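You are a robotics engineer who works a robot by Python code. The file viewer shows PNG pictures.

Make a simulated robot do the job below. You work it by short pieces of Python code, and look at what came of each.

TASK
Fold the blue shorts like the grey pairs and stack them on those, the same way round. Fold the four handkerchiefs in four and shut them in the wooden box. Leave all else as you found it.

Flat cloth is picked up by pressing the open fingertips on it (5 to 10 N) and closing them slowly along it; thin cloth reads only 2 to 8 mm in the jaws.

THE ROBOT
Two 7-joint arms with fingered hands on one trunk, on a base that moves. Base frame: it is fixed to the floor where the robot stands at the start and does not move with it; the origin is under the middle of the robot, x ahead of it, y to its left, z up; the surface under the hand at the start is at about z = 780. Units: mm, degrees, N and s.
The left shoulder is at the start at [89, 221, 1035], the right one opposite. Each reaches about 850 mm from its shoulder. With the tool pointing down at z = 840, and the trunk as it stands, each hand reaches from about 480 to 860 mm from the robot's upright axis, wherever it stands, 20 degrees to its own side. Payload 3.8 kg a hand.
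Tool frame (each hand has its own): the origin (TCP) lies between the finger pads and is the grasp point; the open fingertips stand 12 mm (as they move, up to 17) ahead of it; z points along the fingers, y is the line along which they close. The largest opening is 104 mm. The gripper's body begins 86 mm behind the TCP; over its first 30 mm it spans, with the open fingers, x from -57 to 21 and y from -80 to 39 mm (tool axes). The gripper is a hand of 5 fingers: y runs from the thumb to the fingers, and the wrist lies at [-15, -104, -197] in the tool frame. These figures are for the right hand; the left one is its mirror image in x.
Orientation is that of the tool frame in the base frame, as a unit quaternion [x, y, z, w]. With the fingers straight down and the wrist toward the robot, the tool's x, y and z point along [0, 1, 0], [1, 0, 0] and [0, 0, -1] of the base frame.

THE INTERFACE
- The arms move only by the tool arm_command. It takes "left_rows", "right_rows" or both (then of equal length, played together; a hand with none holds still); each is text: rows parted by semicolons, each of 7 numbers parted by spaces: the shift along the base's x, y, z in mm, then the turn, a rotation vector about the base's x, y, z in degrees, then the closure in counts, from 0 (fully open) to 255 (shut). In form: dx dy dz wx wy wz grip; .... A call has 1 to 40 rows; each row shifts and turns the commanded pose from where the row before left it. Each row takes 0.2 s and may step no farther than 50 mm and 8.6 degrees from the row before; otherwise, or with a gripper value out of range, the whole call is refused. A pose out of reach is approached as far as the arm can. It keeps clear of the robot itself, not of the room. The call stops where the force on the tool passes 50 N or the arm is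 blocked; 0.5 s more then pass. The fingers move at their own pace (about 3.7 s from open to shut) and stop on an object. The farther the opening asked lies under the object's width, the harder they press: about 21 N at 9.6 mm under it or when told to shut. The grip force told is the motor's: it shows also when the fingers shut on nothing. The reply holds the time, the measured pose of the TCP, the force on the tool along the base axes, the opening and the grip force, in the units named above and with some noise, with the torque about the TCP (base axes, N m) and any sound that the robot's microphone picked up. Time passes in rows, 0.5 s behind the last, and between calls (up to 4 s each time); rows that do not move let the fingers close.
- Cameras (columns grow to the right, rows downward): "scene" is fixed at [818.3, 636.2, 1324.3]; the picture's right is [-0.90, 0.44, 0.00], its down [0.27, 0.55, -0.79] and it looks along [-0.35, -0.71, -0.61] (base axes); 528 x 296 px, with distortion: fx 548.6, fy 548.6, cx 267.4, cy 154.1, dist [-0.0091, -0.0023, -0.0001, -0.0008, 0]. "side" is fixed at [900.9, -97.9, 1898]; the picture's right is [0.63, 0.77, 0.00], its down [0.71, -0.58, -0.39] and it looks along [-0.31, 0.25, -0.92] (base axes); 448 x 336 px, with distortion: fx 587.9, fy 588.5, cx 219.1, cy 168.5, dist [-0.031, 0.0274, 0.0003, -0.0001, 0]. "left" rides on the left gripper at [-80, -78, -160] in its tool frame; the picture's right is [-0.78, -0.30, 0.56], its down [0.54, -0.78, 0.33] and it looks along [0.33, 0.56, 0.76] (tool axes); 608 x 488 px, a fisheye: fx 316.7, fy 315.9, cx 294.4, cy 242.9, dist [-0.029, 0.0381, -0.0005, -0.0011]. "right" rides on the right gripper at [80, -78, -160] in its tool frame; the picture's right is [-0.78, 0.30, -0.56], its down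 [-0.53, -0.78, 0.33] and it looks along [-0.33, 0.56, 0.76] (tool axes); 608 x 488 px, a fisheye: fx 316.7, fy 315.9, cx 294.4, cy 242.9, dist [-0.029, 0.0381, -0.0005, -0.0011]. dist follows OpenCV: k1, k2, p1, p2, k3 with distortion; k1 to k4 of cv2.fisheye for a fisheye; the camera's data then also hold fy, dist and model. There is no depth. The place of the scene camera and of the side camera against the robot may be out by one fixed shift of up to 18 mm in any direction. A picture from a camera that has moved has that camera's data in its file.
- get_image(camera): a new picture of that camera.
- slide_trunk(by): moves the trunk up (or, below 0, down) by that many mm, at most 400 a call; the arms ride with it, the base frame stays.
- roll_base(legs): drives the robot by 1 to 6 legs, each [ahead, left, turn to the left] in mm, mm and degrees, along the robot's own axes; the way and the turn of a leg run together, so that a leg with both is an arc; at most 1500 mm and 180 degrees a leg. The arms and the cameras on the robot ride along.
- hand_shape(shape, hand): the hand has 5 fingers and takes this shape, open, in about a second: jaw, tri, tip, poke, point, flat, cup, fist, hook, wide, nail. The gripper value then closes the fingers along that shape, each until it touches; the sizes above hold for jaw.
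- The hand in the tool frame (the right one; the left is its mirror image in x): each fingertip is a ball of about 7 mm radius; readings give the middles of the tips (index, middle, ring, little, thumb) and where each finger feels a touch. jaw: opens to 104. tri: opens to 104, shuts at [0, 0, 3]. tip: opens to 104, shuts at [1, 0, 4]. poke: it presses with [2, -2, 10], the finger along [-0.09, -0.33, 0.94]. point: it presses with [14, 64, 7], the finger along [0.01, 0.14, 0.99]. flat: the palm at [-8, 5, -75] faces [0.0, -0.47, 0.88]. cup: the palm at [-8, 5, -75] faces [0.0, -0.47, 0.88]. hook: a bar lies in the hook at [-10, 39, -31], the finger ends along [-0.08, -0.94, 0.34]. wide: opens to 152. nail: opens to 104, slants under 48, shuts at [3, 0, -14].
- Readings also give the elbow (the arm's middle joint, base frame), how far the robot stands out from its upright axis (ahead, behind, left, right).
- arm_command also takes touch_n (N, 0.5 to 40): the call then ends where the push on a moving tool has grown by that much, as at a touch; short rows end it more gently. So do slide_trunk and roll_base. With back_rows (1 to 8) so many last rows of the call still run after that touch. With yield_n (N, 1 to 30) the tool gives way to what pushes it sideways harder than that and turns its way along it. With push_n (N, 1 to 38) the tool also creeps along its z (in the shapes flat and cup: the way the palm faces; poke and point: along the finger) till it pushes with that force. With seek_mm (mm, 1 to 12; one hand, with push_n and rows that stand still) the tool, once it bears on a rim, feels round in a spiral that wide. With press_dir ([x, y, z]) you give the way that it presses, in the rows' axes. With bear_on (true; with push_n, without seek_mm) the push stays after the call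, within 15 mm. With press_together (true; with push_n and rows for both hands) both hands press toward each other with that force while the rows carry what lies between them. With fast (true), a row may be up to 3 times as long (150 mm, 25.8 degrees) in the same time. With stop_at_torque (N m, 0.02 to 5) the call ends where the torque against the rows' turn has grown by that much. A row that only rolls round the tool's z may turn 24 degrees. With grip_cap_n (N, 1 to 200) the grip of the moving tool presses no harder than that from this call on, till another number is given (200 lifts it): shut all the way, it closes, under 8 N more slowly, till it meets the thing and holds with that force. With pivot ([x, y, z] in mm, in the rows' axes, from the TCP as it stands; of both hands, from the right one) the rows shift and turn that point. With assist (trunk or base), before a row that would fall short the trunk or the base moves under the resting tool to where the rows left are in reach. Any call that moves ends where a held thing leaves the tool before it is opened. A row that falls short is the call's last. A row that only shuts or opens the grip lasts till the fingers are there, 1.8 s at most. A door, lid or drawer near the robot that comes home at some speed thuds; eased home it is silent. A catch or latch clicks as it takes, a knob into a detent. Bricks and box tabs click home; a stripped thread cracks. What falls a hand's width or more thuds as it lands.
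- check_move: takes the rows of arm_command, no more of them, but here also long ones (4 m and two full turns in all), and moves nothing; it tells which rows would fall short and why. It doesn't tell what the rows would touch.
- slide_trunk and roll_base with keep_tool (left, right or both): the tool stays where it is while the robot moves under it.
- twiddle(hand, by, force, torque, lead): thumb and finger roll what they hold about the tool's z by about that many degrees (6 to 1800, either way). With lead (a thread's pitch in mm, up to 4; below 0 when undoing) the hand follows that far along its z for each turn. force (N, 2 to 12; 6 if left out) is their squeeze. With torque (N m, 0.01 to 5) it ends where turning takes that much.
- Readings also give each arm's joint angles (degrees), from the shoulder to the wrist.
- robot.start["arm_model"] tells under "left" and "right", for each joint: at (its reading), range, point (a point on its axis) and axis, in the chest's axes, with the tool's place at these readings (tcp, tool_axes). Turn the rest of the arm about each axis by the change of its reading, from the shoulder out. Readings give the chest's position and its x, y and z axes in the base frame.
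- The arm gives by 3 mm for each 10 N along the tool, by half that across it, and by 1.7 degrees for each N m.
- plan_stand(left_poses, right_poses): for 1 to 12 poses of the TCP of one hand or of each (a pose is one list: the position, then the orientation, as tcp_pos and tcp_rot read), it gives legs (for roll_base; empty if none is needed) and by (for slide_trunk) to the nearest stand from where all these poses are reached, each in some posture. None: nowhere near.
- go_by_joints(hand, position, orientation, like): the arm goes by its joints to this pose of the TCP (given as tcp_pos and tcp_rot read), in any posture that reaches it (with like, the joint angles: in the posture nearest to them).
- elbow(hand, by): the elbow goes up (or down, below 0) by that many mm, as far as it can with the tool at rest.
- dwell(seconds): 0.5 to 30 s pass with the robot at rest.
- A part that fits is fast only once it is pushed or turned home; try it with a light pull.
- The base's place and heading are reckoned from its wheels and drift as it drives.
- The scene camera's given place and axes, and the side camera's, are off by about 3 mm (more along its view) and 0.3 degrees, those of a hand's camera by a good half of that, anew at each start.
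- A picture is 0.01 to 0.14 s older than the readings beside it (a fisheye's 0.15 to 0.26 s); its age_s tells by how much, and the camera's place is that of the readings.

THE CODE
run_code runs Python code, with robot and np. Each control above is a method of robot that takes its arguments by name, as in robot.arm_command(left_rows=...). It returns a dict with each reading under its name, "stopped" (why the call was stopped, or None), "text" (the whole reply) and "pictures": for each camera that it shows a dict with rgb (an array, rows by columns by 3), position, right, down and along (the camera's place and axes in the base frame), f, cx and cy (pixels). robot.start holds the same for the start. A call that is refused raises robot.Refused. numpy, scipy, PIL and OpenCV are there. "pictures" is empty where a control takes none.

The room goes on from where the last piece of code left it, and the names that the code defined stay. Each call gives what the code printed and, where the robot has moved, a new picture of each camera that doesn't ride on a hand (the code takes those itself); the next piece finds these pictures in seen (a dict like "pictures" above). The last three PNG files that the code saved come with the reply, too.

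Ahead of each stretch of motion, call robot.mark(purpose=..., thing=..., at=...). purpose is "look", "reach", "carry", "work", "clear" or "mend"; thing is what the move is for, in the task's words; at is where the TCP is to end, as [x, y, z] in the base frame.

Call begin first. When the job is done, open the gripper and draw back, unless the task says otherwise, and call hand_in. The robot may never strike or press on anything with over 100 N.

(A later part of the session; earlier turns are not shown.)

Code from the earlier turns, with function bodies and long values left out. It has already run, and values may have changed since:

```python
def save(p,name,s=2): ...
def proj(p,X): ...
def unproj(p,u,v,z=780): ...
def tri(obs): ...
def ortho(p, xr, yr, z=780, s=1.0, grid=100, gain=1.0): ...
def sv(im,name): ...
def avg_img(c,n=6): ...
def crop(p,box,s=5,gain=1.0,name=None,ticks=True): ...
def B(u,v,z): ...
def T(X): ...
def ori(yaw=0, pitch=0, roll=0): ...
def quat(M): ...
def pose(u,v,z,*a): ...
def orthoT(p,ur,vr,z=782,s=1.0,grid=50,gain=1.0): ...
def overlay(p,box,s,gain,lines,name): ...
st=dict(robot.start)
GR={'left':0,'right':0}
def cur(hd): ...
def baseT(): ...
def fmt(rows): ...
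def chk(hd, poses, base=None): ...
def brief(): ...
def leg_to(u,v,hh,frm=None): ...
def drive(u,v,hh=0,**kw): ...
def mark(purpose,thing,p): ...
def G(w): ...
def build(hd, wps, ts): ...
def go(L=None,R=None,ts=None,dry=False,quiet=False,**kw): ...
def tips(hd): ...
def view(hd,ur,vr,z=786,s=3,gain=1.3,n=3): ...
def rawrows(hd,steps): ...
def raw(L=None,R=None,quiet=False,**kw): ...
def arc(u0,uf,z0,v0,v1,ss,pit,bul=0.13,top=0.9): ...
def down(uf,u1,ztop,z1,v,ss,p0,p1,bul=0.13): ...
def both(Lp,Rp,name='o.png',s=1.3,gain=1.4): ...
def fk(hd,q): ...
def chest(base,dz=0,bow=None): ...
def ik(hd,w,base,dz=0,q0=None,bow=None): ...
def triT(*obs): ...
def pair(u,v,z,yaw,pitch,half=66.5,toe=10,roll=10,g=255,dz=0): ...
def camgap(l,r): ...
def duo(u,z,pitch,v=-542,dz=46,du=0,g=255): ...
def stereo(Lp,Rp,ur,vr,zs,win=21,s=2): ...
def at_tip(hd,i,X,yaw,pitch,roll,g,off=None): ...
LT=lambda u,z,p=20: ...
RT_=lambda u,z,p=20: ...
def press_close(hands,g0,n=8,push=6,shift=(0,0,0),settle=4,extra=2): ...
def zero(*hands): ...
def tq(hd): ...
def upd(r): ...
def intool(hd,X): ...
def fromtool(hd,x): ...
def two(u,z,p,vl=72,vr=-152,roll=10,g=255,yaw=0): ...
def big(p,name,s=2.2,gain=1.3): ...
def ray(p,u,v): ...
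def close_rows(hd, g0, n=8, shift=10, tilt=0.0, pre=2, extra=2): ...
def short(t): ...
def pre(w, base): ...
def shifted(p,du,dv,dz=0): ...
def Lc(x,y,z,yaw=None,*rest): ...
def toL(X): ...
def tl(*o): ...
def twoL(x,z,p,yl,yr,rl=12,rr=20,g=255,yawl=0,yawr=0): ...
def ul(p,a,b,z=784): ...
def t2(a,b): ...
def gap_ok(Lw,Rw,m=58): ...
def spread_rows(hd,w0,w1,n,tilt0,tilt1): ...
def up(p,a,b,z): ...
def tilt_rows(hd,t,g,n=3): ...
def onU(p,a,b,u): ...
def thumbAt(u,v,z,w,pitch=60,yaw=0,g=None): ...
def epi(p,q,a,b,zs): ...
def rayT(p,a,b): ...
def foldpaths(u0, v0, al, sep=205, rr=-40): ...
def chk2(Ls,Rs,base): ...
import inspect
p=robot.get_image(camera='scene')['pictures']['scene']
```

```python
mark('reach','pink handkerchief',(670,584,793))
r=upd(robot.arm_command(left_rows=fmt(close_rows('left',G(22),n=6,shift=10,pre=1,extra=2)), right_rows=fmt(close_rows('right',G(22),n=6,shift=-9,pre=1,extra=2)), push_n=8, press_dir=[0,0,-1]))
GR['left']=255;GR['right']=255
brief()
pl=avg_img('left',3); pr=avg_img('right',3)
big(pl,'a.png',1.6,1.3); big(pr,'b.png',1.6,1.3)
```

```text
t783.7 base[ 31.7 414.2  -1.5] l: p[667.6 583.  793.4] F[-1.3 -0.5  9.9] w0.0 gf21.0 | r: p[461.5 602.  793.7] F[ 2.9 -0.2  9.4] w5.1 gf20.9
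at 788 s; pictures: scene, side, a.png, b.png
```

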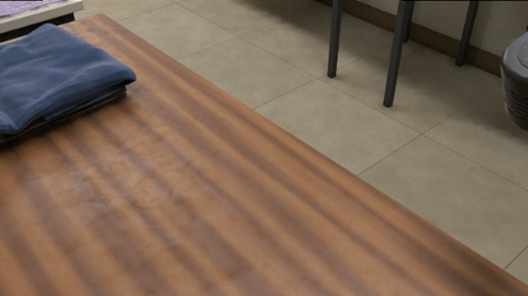

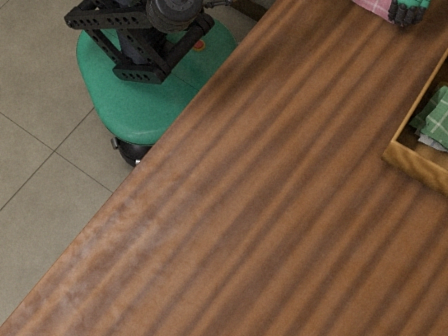

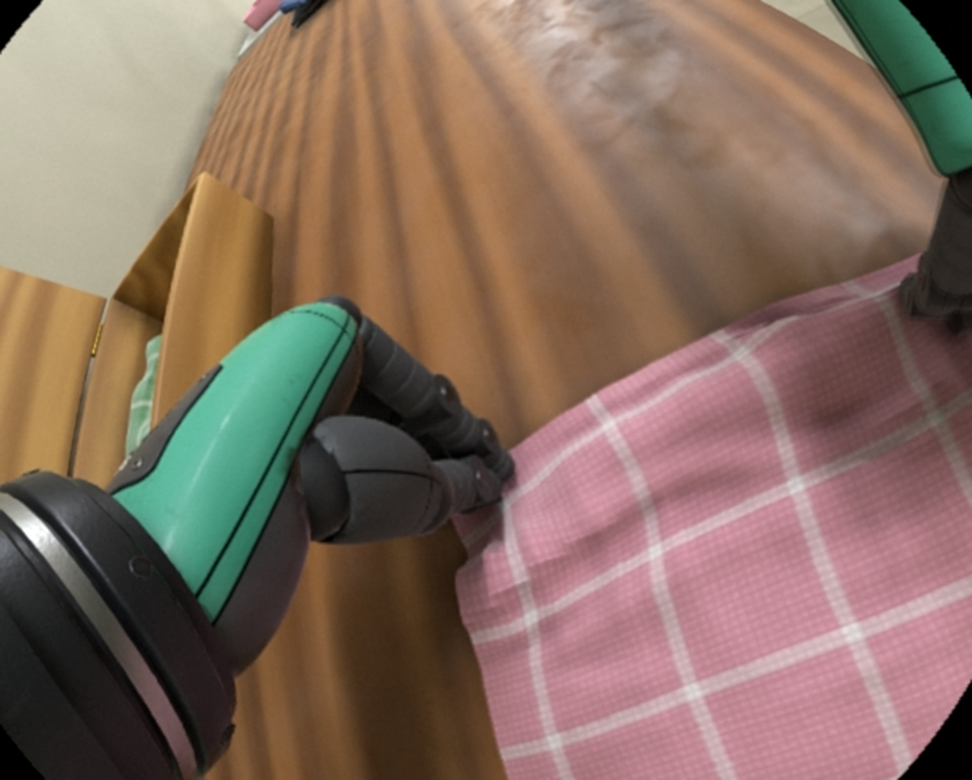

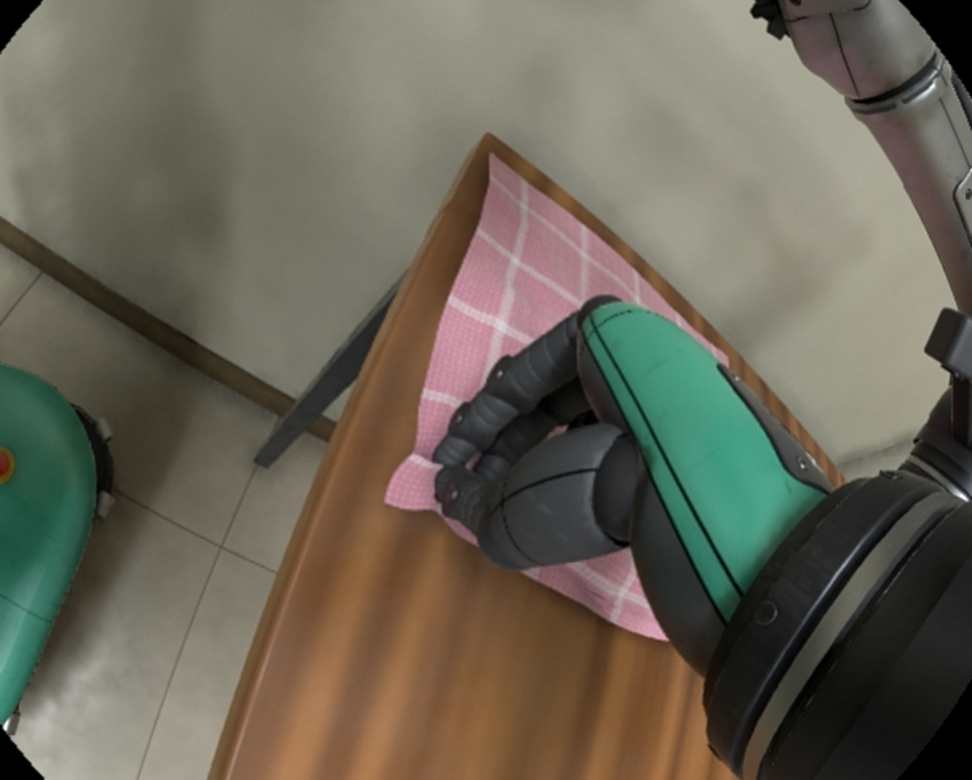

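```python
mark('work','pink handkerchief',(667,575,822))
go(L=(666,578,822,-86,0,0,255),R=(462,596,822,86,0,0,255),ts=[4])
pl=avg_img('left',3); pr=avg_img('right',3)
big(pl,'a.png',1.6,1.3); big(pr,'b.png',1.6,1.3)
```

```text
t791.2 base[ 31.7 414.1  -1.5] l: p[665.7 579.1 816.1] F[0.8 0.1 0.6] w0.0 gf2.9 | r: p[462.3 596.4 816.9] F[0.  0.4 0.6] w2.7 gf21.3
at 792 s; pictures: scene, side, a.png, b.png
```

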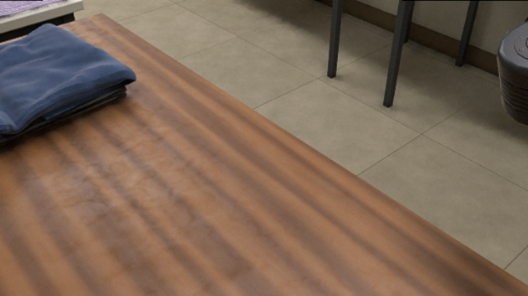

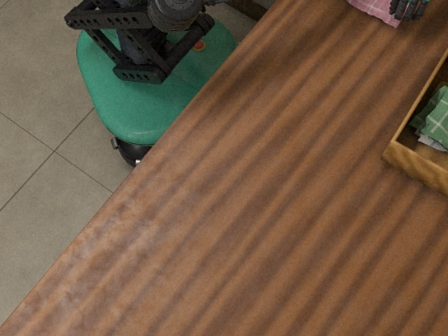

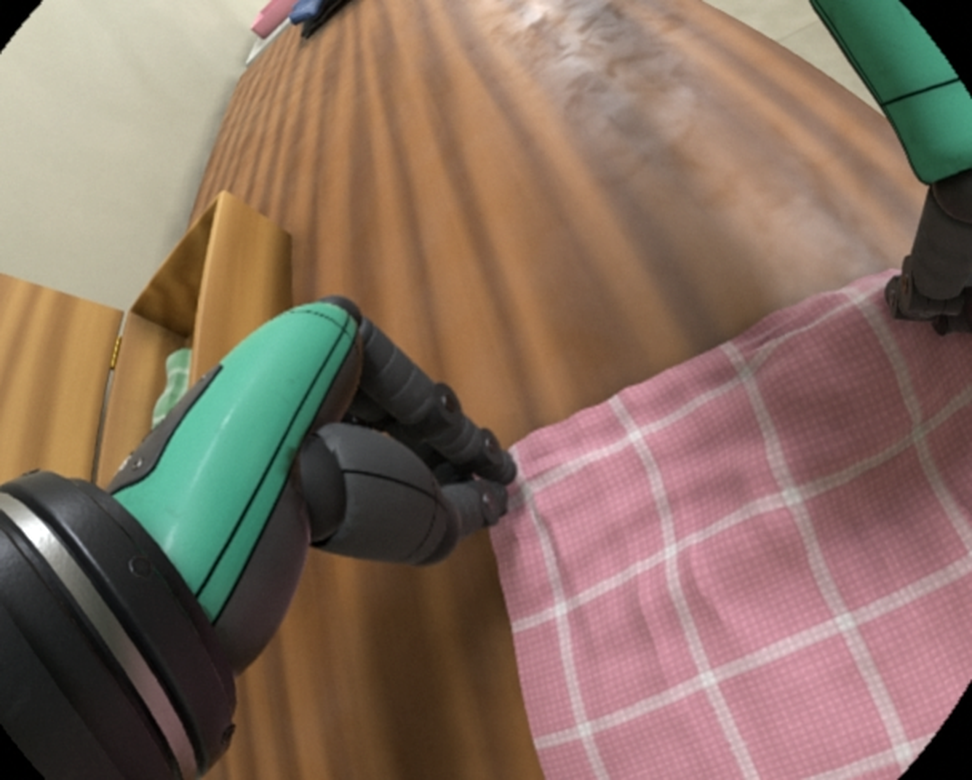

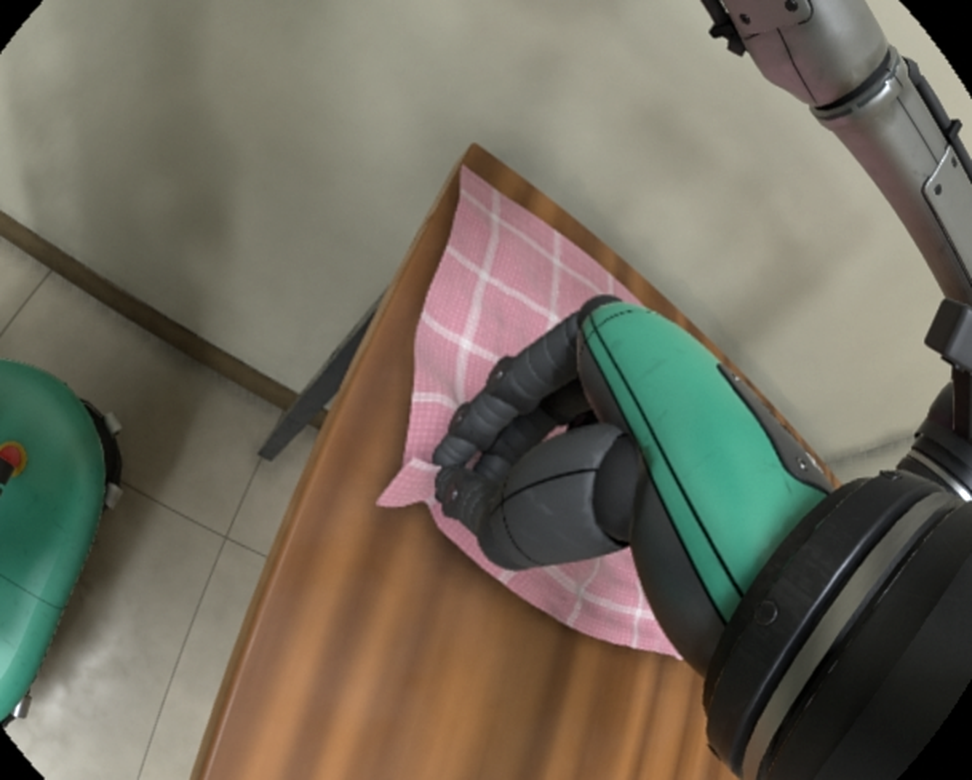

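```python
p,im=view('left',(560,740),(510,700),z=784,s=4,gain=1.4); sv(im,'a.png')
print(tips('left').round(0))
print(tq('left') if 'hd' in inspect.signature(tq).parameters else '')
```

```text
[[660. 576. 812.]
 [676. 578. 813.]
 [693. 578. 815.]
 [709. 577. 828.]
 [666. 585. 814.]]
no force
at 792 s; pictures: a.png
```

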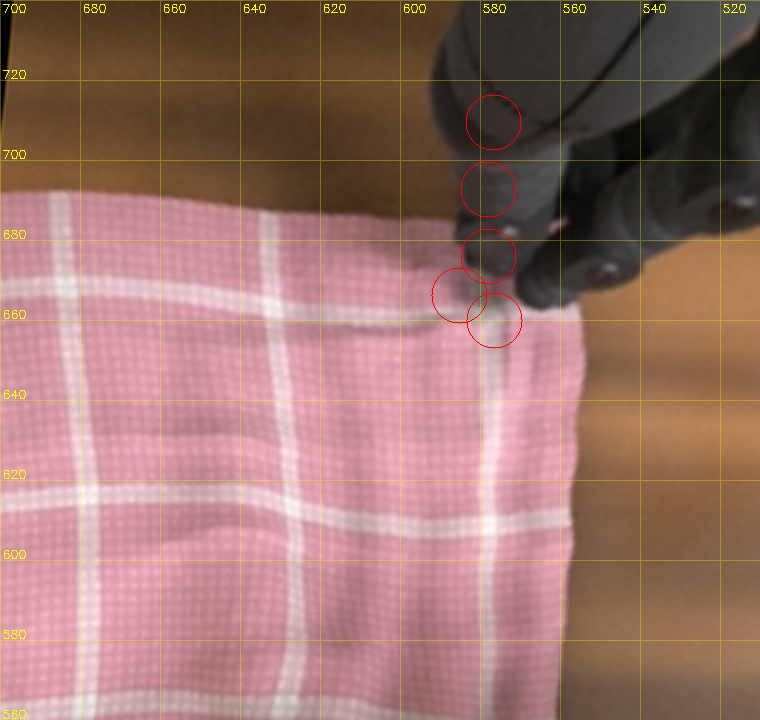

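```python
import linecache
ks=[k for k in linecache.cache if 'site-packages' not in k and not k.startswith('/usr')]
print(len(ks), ks[-5:])
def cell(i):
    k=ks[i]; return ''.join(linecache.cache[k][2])
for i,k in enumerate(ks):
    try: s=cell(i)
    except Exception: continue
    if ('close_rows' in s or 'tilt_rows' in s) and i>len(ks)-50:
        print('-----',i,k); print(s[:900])
```

```text
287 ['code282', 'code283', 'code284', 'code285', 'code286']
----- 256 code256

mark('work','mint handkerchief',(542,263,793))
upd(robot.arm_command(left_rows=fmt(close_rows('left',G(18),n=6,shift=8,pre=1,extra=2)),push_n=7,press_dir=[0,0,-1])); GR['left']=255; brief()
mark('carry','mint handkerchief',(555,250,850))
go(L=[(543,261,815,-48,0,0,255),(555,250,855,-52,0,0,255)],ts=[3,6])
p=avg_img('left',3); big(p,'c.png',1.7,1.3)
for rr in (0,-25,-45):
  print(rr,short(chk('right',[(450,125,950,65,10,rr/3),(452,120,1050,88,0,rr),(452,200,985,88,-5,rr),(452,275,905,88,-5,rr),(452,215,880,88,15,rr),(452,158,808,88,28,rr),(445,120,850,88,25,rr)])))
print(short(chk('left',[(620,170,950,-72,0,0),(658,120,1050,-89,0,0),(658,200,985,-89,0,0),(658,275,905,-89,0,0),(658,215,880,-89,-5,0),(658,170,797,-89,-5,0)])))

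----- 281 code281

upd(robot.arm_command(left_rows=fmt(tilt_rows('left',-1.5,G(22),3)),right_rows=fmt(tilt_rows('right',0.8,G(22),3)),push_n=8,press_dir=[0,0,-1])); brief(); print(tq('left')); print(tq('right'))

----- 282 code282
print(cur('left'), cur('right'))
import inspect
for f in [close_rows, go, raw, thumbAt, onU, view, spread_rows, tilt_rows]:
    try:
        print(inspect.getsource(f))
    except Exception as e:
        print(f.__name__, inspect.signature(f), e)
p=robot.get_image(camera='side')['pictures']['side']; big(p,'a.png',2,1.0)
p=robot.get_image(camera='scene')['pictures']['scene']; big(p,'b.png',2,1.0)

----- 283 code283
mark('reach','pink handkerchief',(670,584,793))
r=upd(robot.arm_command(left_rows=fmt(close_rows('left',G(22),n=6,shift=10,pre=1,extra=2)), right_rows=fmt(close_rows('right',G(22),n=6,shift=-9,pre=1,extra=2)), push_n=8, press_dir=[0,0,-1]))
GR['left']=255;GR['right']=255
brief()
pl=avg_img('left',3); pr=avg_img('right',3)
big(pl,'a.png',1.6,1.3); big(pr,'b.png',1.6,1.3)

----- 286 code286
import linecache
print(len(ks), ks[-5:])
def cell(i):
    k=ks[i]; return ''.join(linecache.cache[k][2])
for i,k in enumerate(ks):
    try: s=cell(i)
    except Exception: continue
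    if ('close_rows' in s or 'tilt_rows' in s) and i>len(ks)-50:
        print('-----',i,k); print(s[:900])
at 792 s; pictures: none, as the robot has not moved
```

```python
mark('mend','pink handkerchief',(658,580,793))
go(L=[(660,580,810,-87,0,0,G(24)),(658,580,797,-88,-0.3,0,G(24))],ts=[4,7],quiet=True); zero('left')
raw(L=[(0,0,0,G(24))]*5,push_n=8,press_dir=[0,0,-1]); print(tq('left'))
p,im=view('left',(600,720),(520,640),z=783,s=6,gain=1.4); sv(im,'a.png'); print(tips('left').round(1))
```

```text
t795.6 base[ 31.7 414.1  -1.5] l: p[658.2 579.8 792.4] F[0.4 1.6 7.6] w25.9 gf5.2 | r: p[461.6 596.4 816.9] F[0.2 0.4 0.7] w2.7 gf20.7  
Fz=-6.7 Fy=-1.2 bears at y=-16 x=1 touch=[None, None, None, None, [-3.5, -22.1, 11.9]]
[[652.3 560.4 789.2]
 [669.5 560.7 788.3]
 [687.1 563.6 791.1]
 [701.9 562.1 804.6]
 [657.3 598.1 789.1]]
at 796 s; pictures: scene, side, a.png
```

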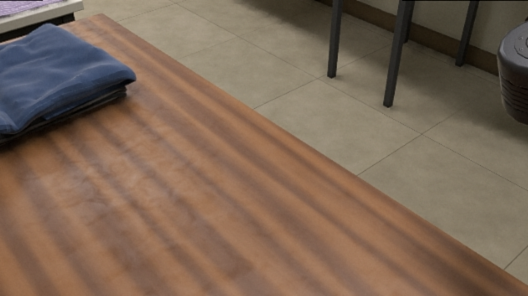

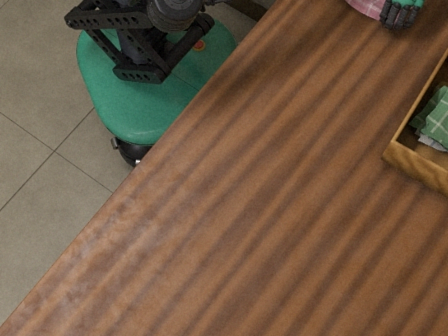

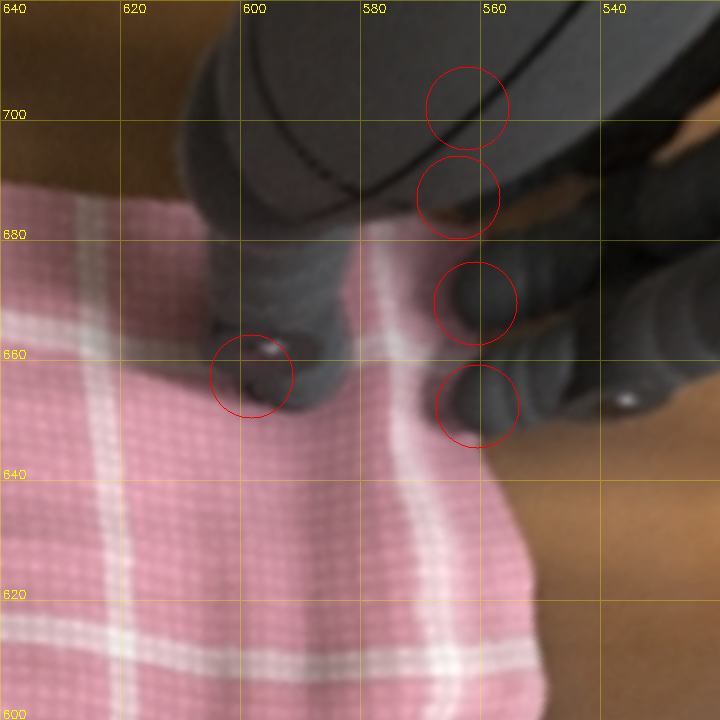

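```python
upd(robot.arm_command(left_rows=fmt(close_rows('left',G(24),n=7,shift=10,tilt=-0.3,pre=1,extra=2)),push_n=8,press_dir=[0,0,-1])); GR['left']=255; brief(); print(tq('left'))
p,im=view('left',(600,720),(520,640),z=783,s=6,gain=1.4); sv(im,'a.png'); print(tips('left').round(1))
```

```text
t798.7 base[ 31.7 414.1  -1.5] l: p[656.7 587.9 792.2] F[ 1.4 -1.5  8.8] w6.2 gf21.3 | r: p[461.7 596.3 817. ] F[0.  0.4 0.6] w2.7 gf20.9  
Fz=-7.9 Fy=2.0 bears at y=7 x=-7 touch=None
[[650.5 577.5 789.2]
 [668.1 581.  789.1]
 [683.6 583.1 791.6]
 [699.2 582.1 804.4]
 [655.8 589.1 793.7]]
at 799 s; pictures: scene, side, a.png
```

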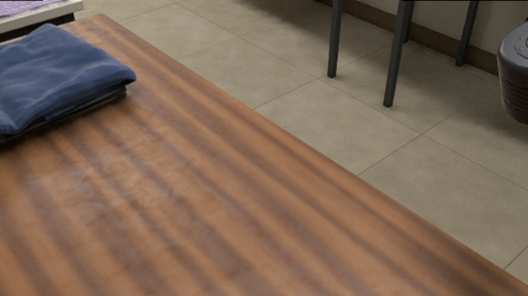

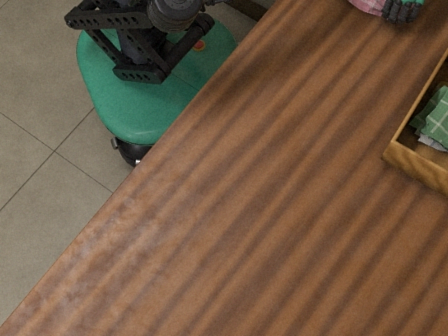

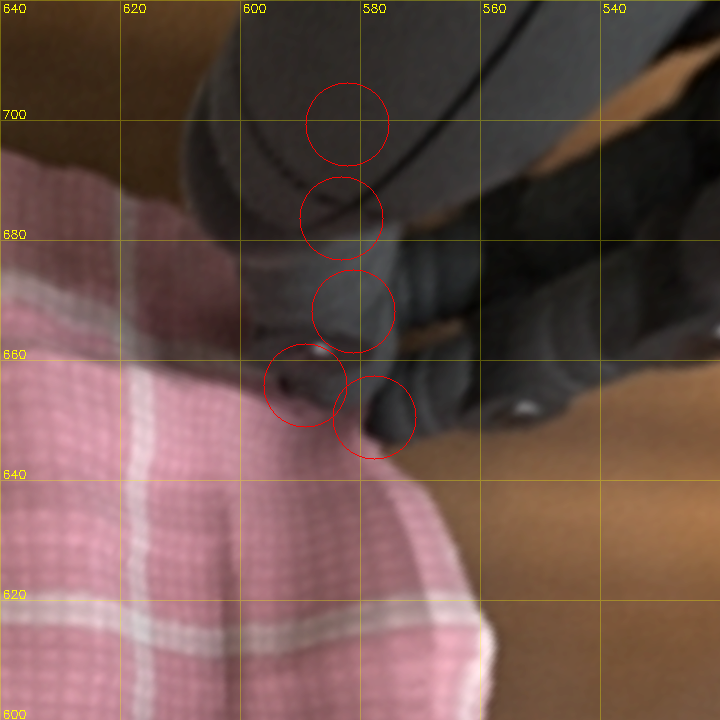

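```python
mark('carry','pink handkerchief',(658,352,1022))
Lw=[(659,582,815,-88,0,0,255),(661,555,850,-87,0,0,255),(661,475,925,-86,0,0,255),(658,352,1024,-85,0,0,255)]
Rw=[(461,592,820,86,0,0,255),(461,560,852,88,0,0,255),(460,472,927,90,0,0,255),(457,345,1026,92,0,0,255)]
print([round(camgap(l,r)) for l,r in zip(Lw,Rw)])
go(L=Lw,R=Rw,ts=[3,6,12,21])
pl=avg_img('left',4); big(pl,'c.png',1.7,1.3)
pr=avg_img('right',4); big(pr,'b.png',1.7,1.3)
ps=avg_img('side',4); crop(ps,(230,0,448,170),4.4,1.2,'a.png')
```

```text
[243, 245, 249, 249]
t803.6 base[ 31.7 414.1  -1.5] l: p[ 656.8  354.4 1018.7] F[0.4 0.1 0.2] w5.1 gf21.0 | r: p[ 457.7  344.4 1025.4] F[-0.2  0.4  0.5] w2.7 gf21.3
at 806 s; pictures: scene, side, c.png, b.png, a.png
```

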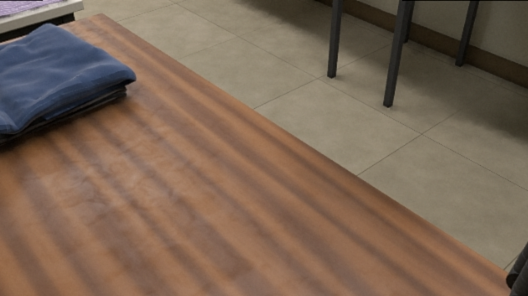

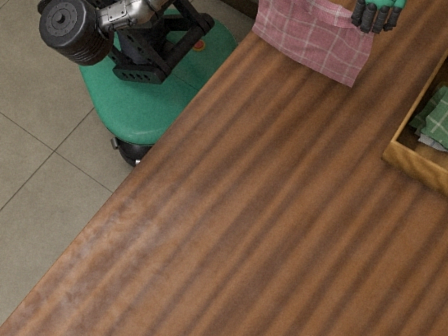

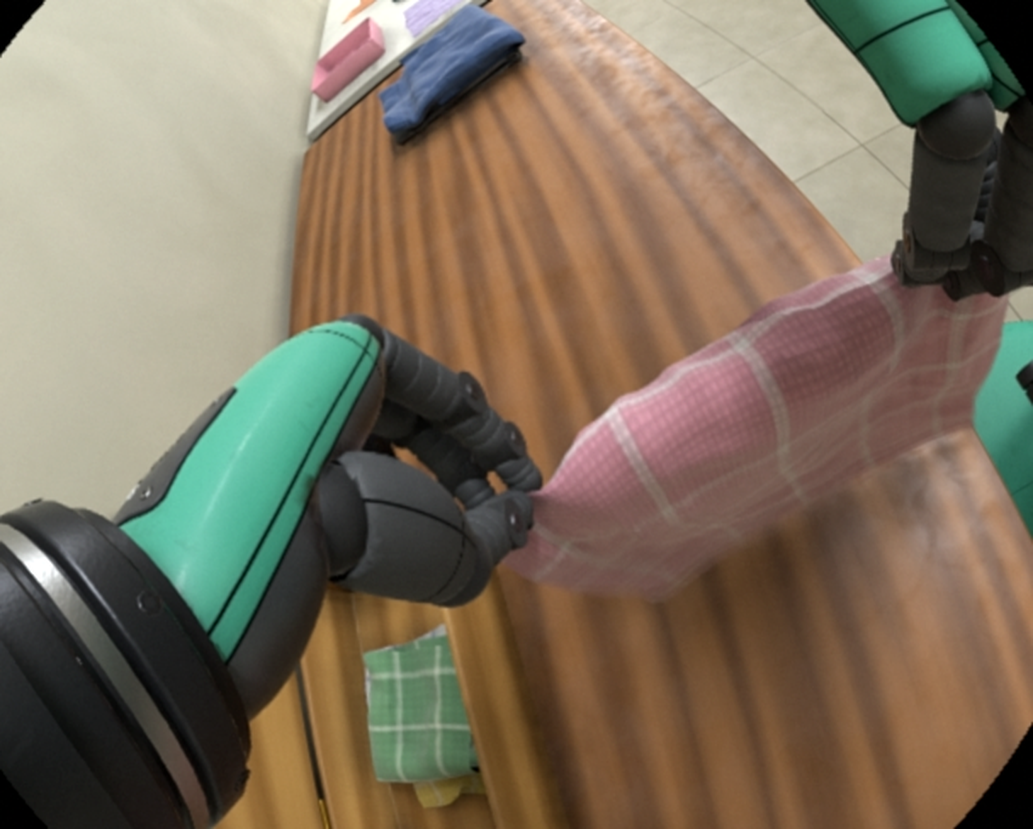

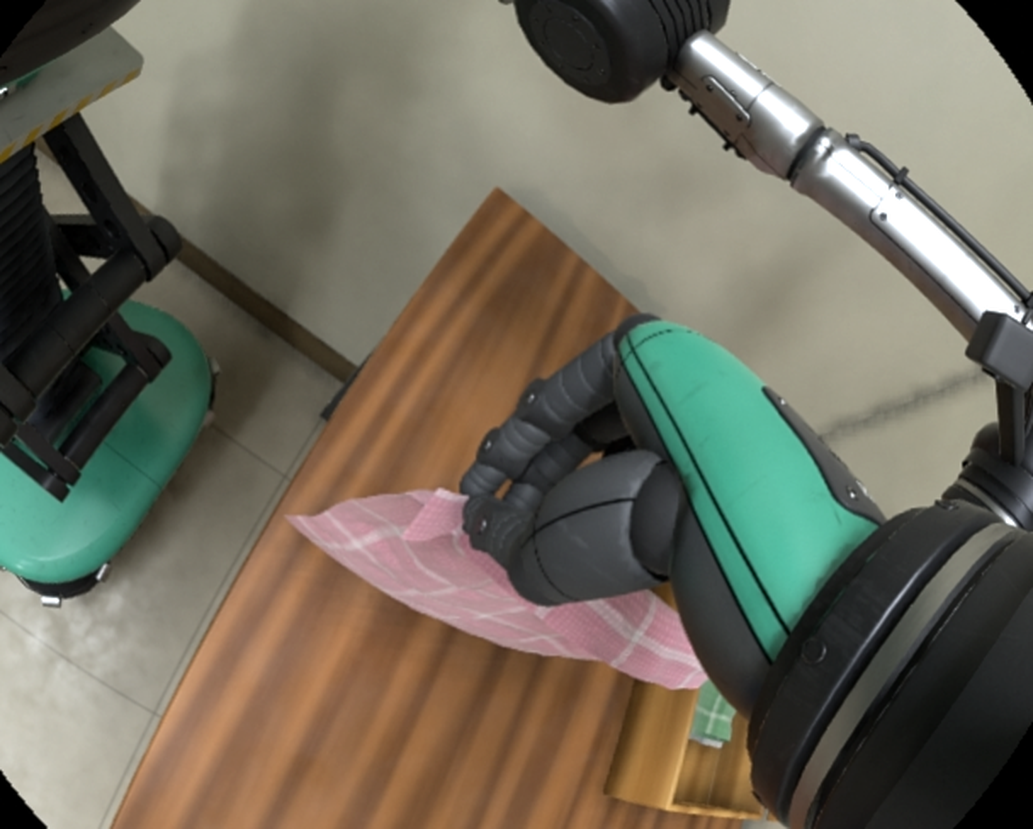

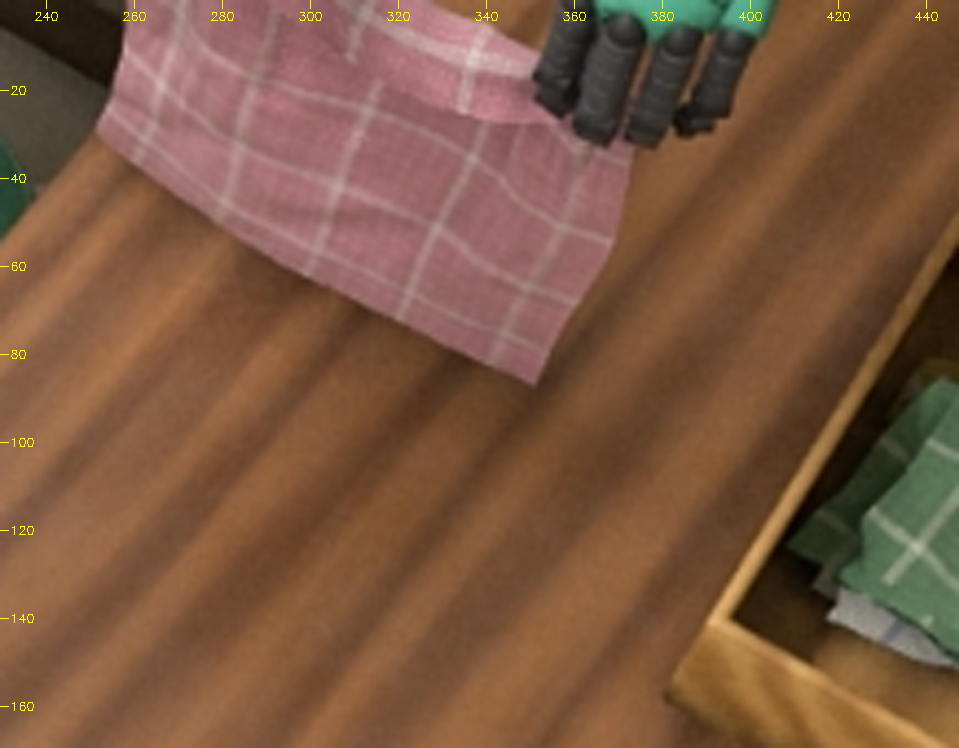

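```python
PS=shifted(ps,-7,-22)
print('near',triT((pr,287/1.7,517/1.7),(PS,251.5,29)))
print('far',triT((pl,660/1.7,601/1.7),(PS,351.5,87)))
print('near l/r',triT((pr,287/1.7,517/1.7),(pl,975/1.7,425/1.7)))
for z in (784,795,805): print(z,rayT(pr,287/1.7,517/1.7,z),rayT(pl,660/1.7,601/1.7,z),rayT(PS,251.5,29,z),rayT(PS,351.5,87,z))
print(T(st['left_elbow']),T(st['right_elbow']))
```

```text
near (array([420.3, 358. , 801.9]), array([0.6, 0.6]))
far (array([679.7, 373. , 783.2]), array([1.2, 1.2]))
near l/r (array([418.9, 363.5, 795.4]), array([4.1, 4.1]))
Traceback (most recent call last):
  File "code292", line 5, in <module>
    for z in (784,795,805): print(z,rayT(pr,287/1.7,517/1.7,z),rayT(pl,660/1.7,601/1.7,z),rayT(PS,251.5,29,z),rayT(PS,351.5,87,z))
                                    ~~~~^^^^^^^^^^^^^^^^^^^^^^
TypeError: rayT() takes 3 positional arguments but 4 were given
at 806 s; pictures: none, as the robot has not moved
```

```python
ve=372
prof=[(-19,1021),(0,997),(35,984),(85,952),(125,908),(140,872)]
dl=[6,6,6,6,5,3]; dr=[-2,-5,-6,-6,-6,-4]
Lw=[(665,ve+s-1,z+a,-87,0,0,255) for (s,z),a in zip(prof,dl)]
Rw=[(465,ve+s-9,z+a,91,0,0,255) for (s,z),a in zip(prof,dr)]
mark('work','pink handkerchief',Lw[-1])
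go(L=Lw,R=Rw,ts=[3,6,9,13,17,21])
pl=avg_img('left',4); sv(orthoT(pl,(400,740),(310,610),784,3,grid=20,gain=1.2),'c.png')
pr=avg_img('right',4); sv(orthoT(pr,(400,740),(310,610),786,3,grid=20,gain=1.2),'b.png')
ps=avg_img('side',4); PS=shifted(ps,-7,-22); sv(orthoT(PS,(400,740),(310,610),785,3,grid=20,gain=1.2),'a.png')
```

```text
t810.9 base[ 31.7 414.1  -1.5] l: p[664.7 510.4 875.5] F[-0.1 -0.3  0.4] w5.1 gf20.9 | r: p[464.8 503.  868. ] F[0.4 0.3 0.6] w2.7 gf20.7
at 811 s; pictures: scene, side, c.png, b.png, a.png
```

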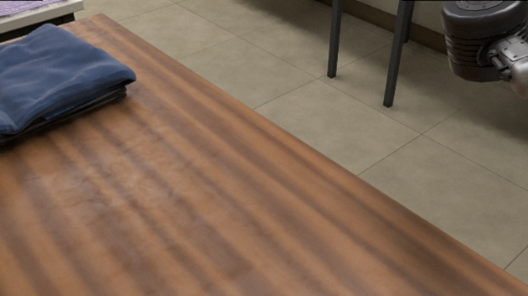

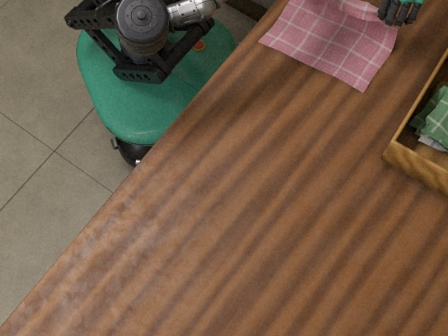

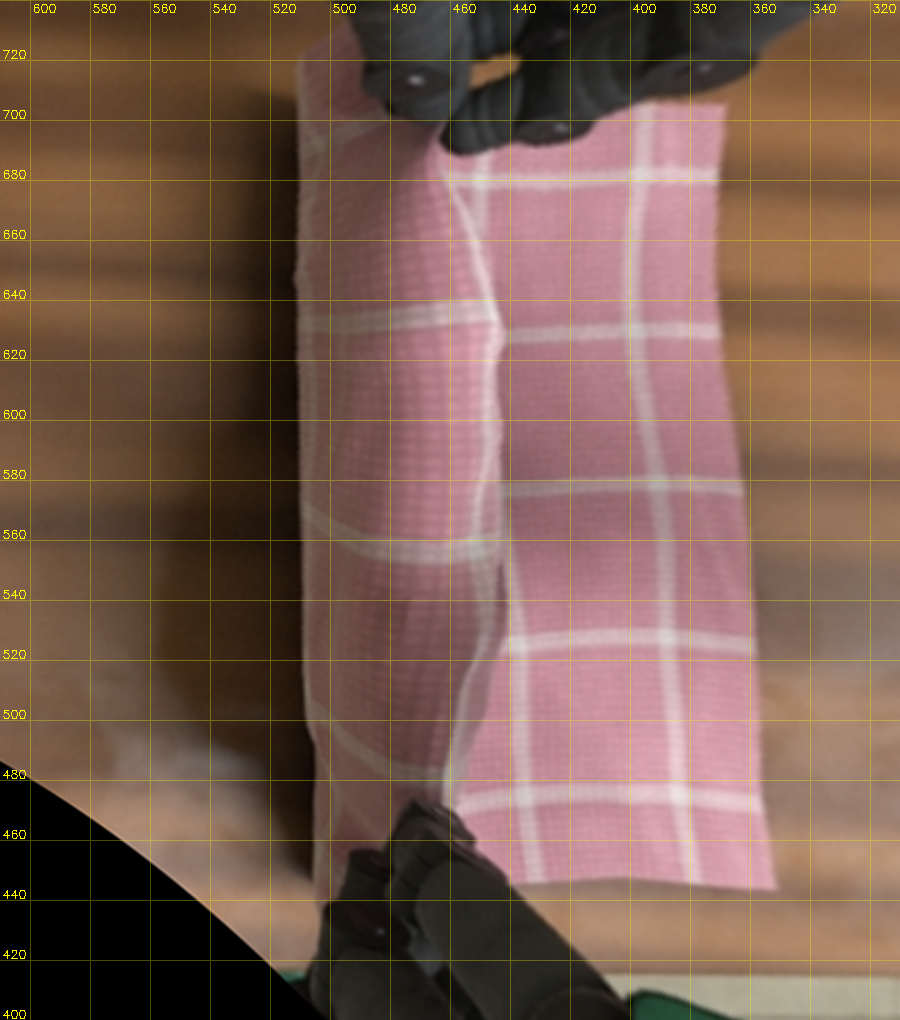

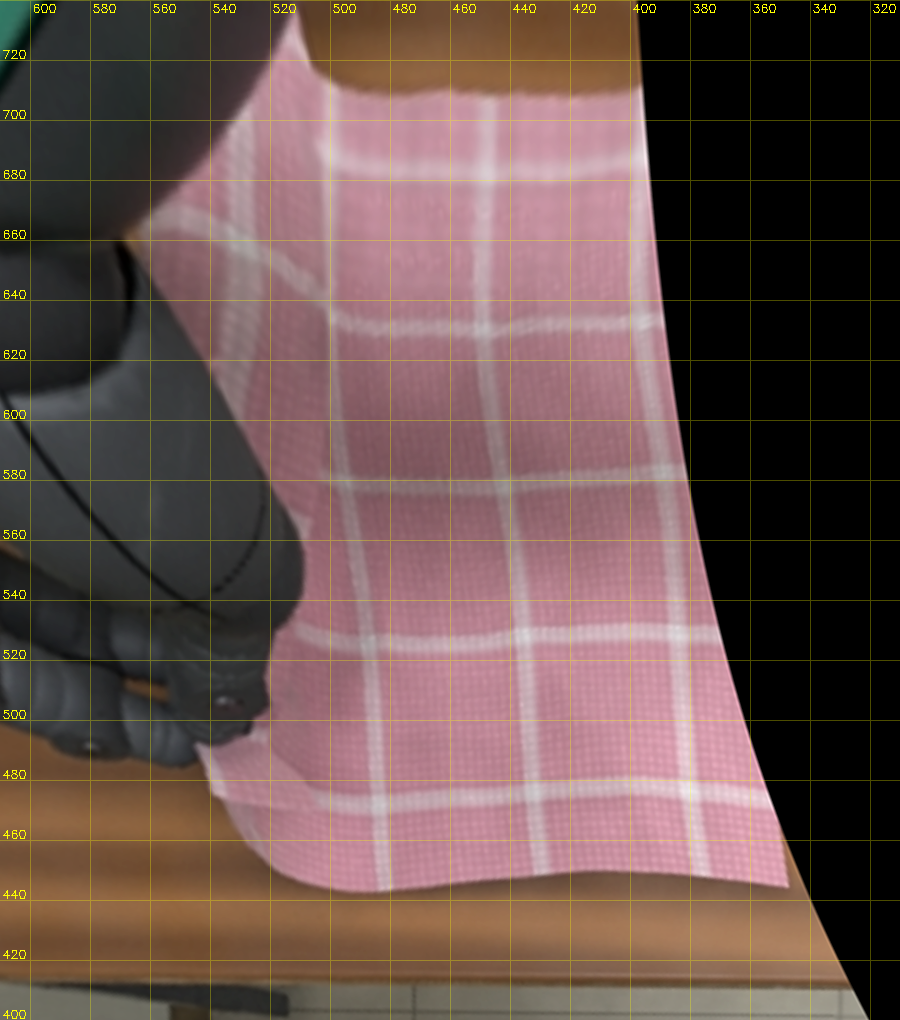

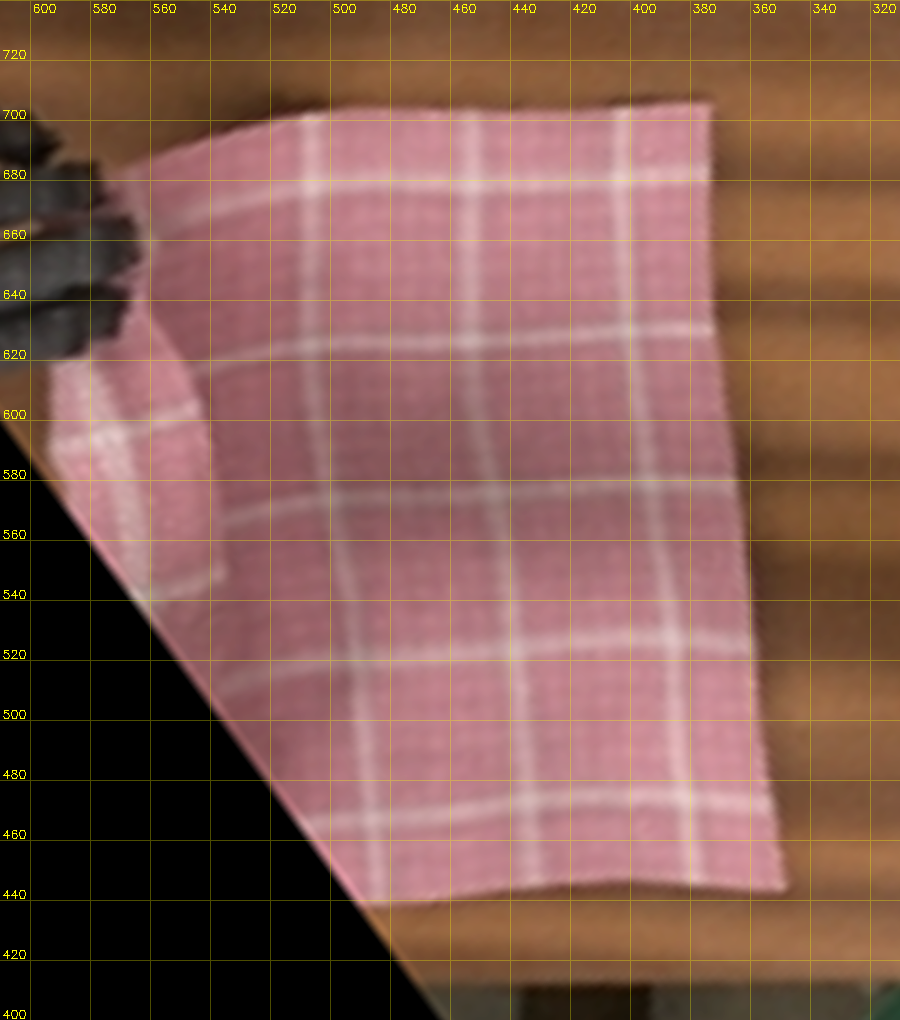

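```python
Lw=[(668,493,865,-86,0,0,255),(671,474,850,-86,0,0,255),(673,448,824,-86,0,0,255),(674.5,427,804,-86,0,0,255),(675,417,797,-86,0,0,255)]
Rw=[(467,476,864,93,0,0,255),(469,454,851,94,0,0,255),(471,426,825,94,0,0,255),(472,403,805,94,0,0,255),(472,392,798,94,0,0,255)]
mark('work','pink handkerchief',Lw[-1])
go(L=Lw,R=Rw,ts=[3,6,10,13,16])
pl=avg_img('left',4); sv(orthoT(pl,(420,740),(310,550),789,3,grid=20,gain=1.2),'c.png')
pr=avg_img('right',4); crop(pr,(150,150,450,450),3.3,1.3,'b.png')
ps=avg_img('side',4); PS=shifted(ps,-7,-22); sv(orthoT(PS,(420,740),(310,550),789,3,grid=20,gain=1.2),'a.png')
```

```text
t814.7 base[ 31.7 414.1  -1.5] l: p[675.1 416.8 797.1] F[-0.8 -0.1  0.5] w5.1 gf20.8 | r: p[472.2 391.9 797.9] F[1.3 0.6 0.8] w2.7 gf20.8
at 815 s; pictures: scene, side, c.png, b.png, a.png
```

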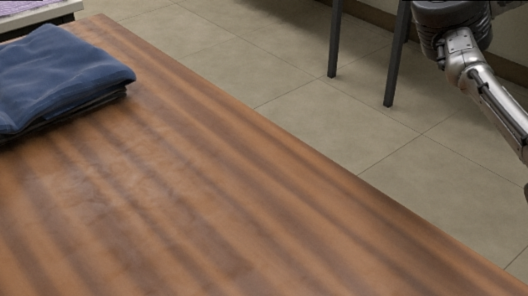

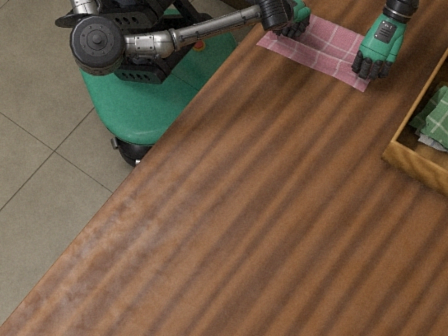

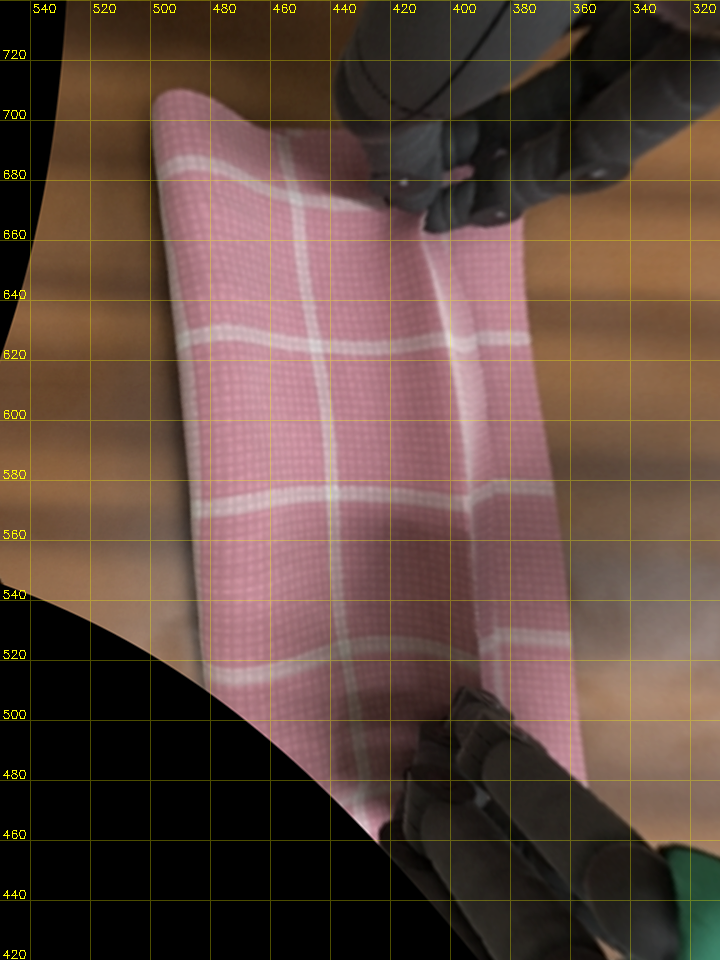

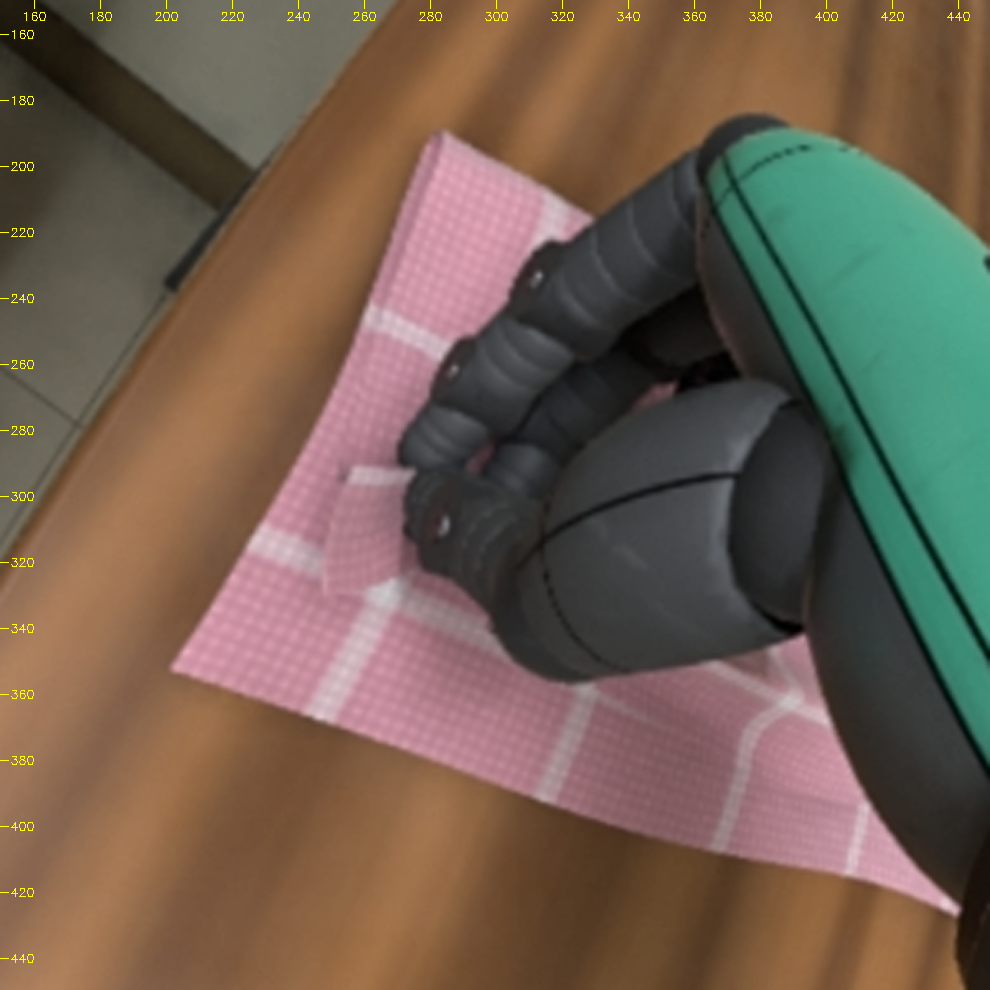

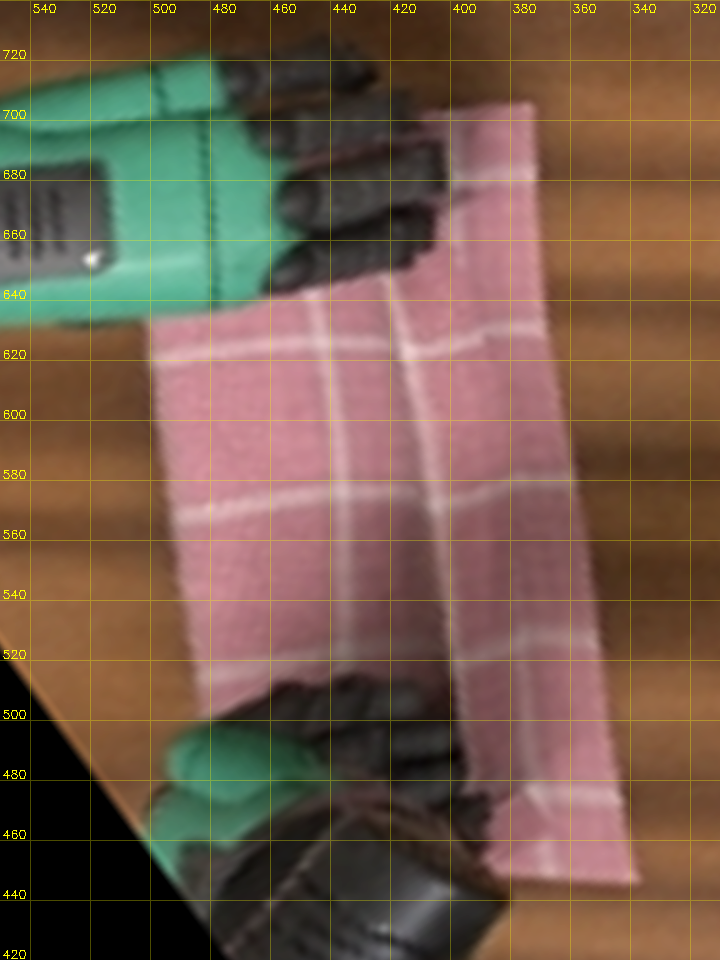

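```python
mark('clear','pink handkerchief',(660,400,850))
Lw=[(675,415,795.5,-86,-1,0,255),(676,399,795,-86,-1.5,0,G(32)),(676,392,803,-86,-1.5,0,G(42)),(660,405,855,-75,0,0,G(60))]
Rw=[(472,388,796.5,94,2,0,255),(473,374,796.5,94,2.5,0,G(28)),(473,366,805,94,2.5,0,G(38)),(470,320,870,85,2,0,G(38))]
go(L=Lw,R=Rw,ts=[2,9,12,17])
pl=avg_img('left',4); sv(orthoT(pl,(420,740),(310,550),788,3,grid=20,gain=1.2),'c.png')
pr=avg_img('right',4); big(pr,'b.png',1.7,1.3)
ps=avg_img('side',4); PS=shifted(ps,-7,-22); sv(orthoT(PS,(420,740),(310,550),788,3,grid=20,gain=1.2),'a.png')
```

```text
t818.5 base[ 31.6 414.1  -1.5] l: p[659.1 404.8 854.7] F[0.3 0.3 0.4] w59.4 gf0.0 | r: p[469.1 319.8 871. ] F[-0.   0.2  0.8] w38.9 gf0.1
at 818 s; pictures: scene, side, c.png, b.png, a.png
```

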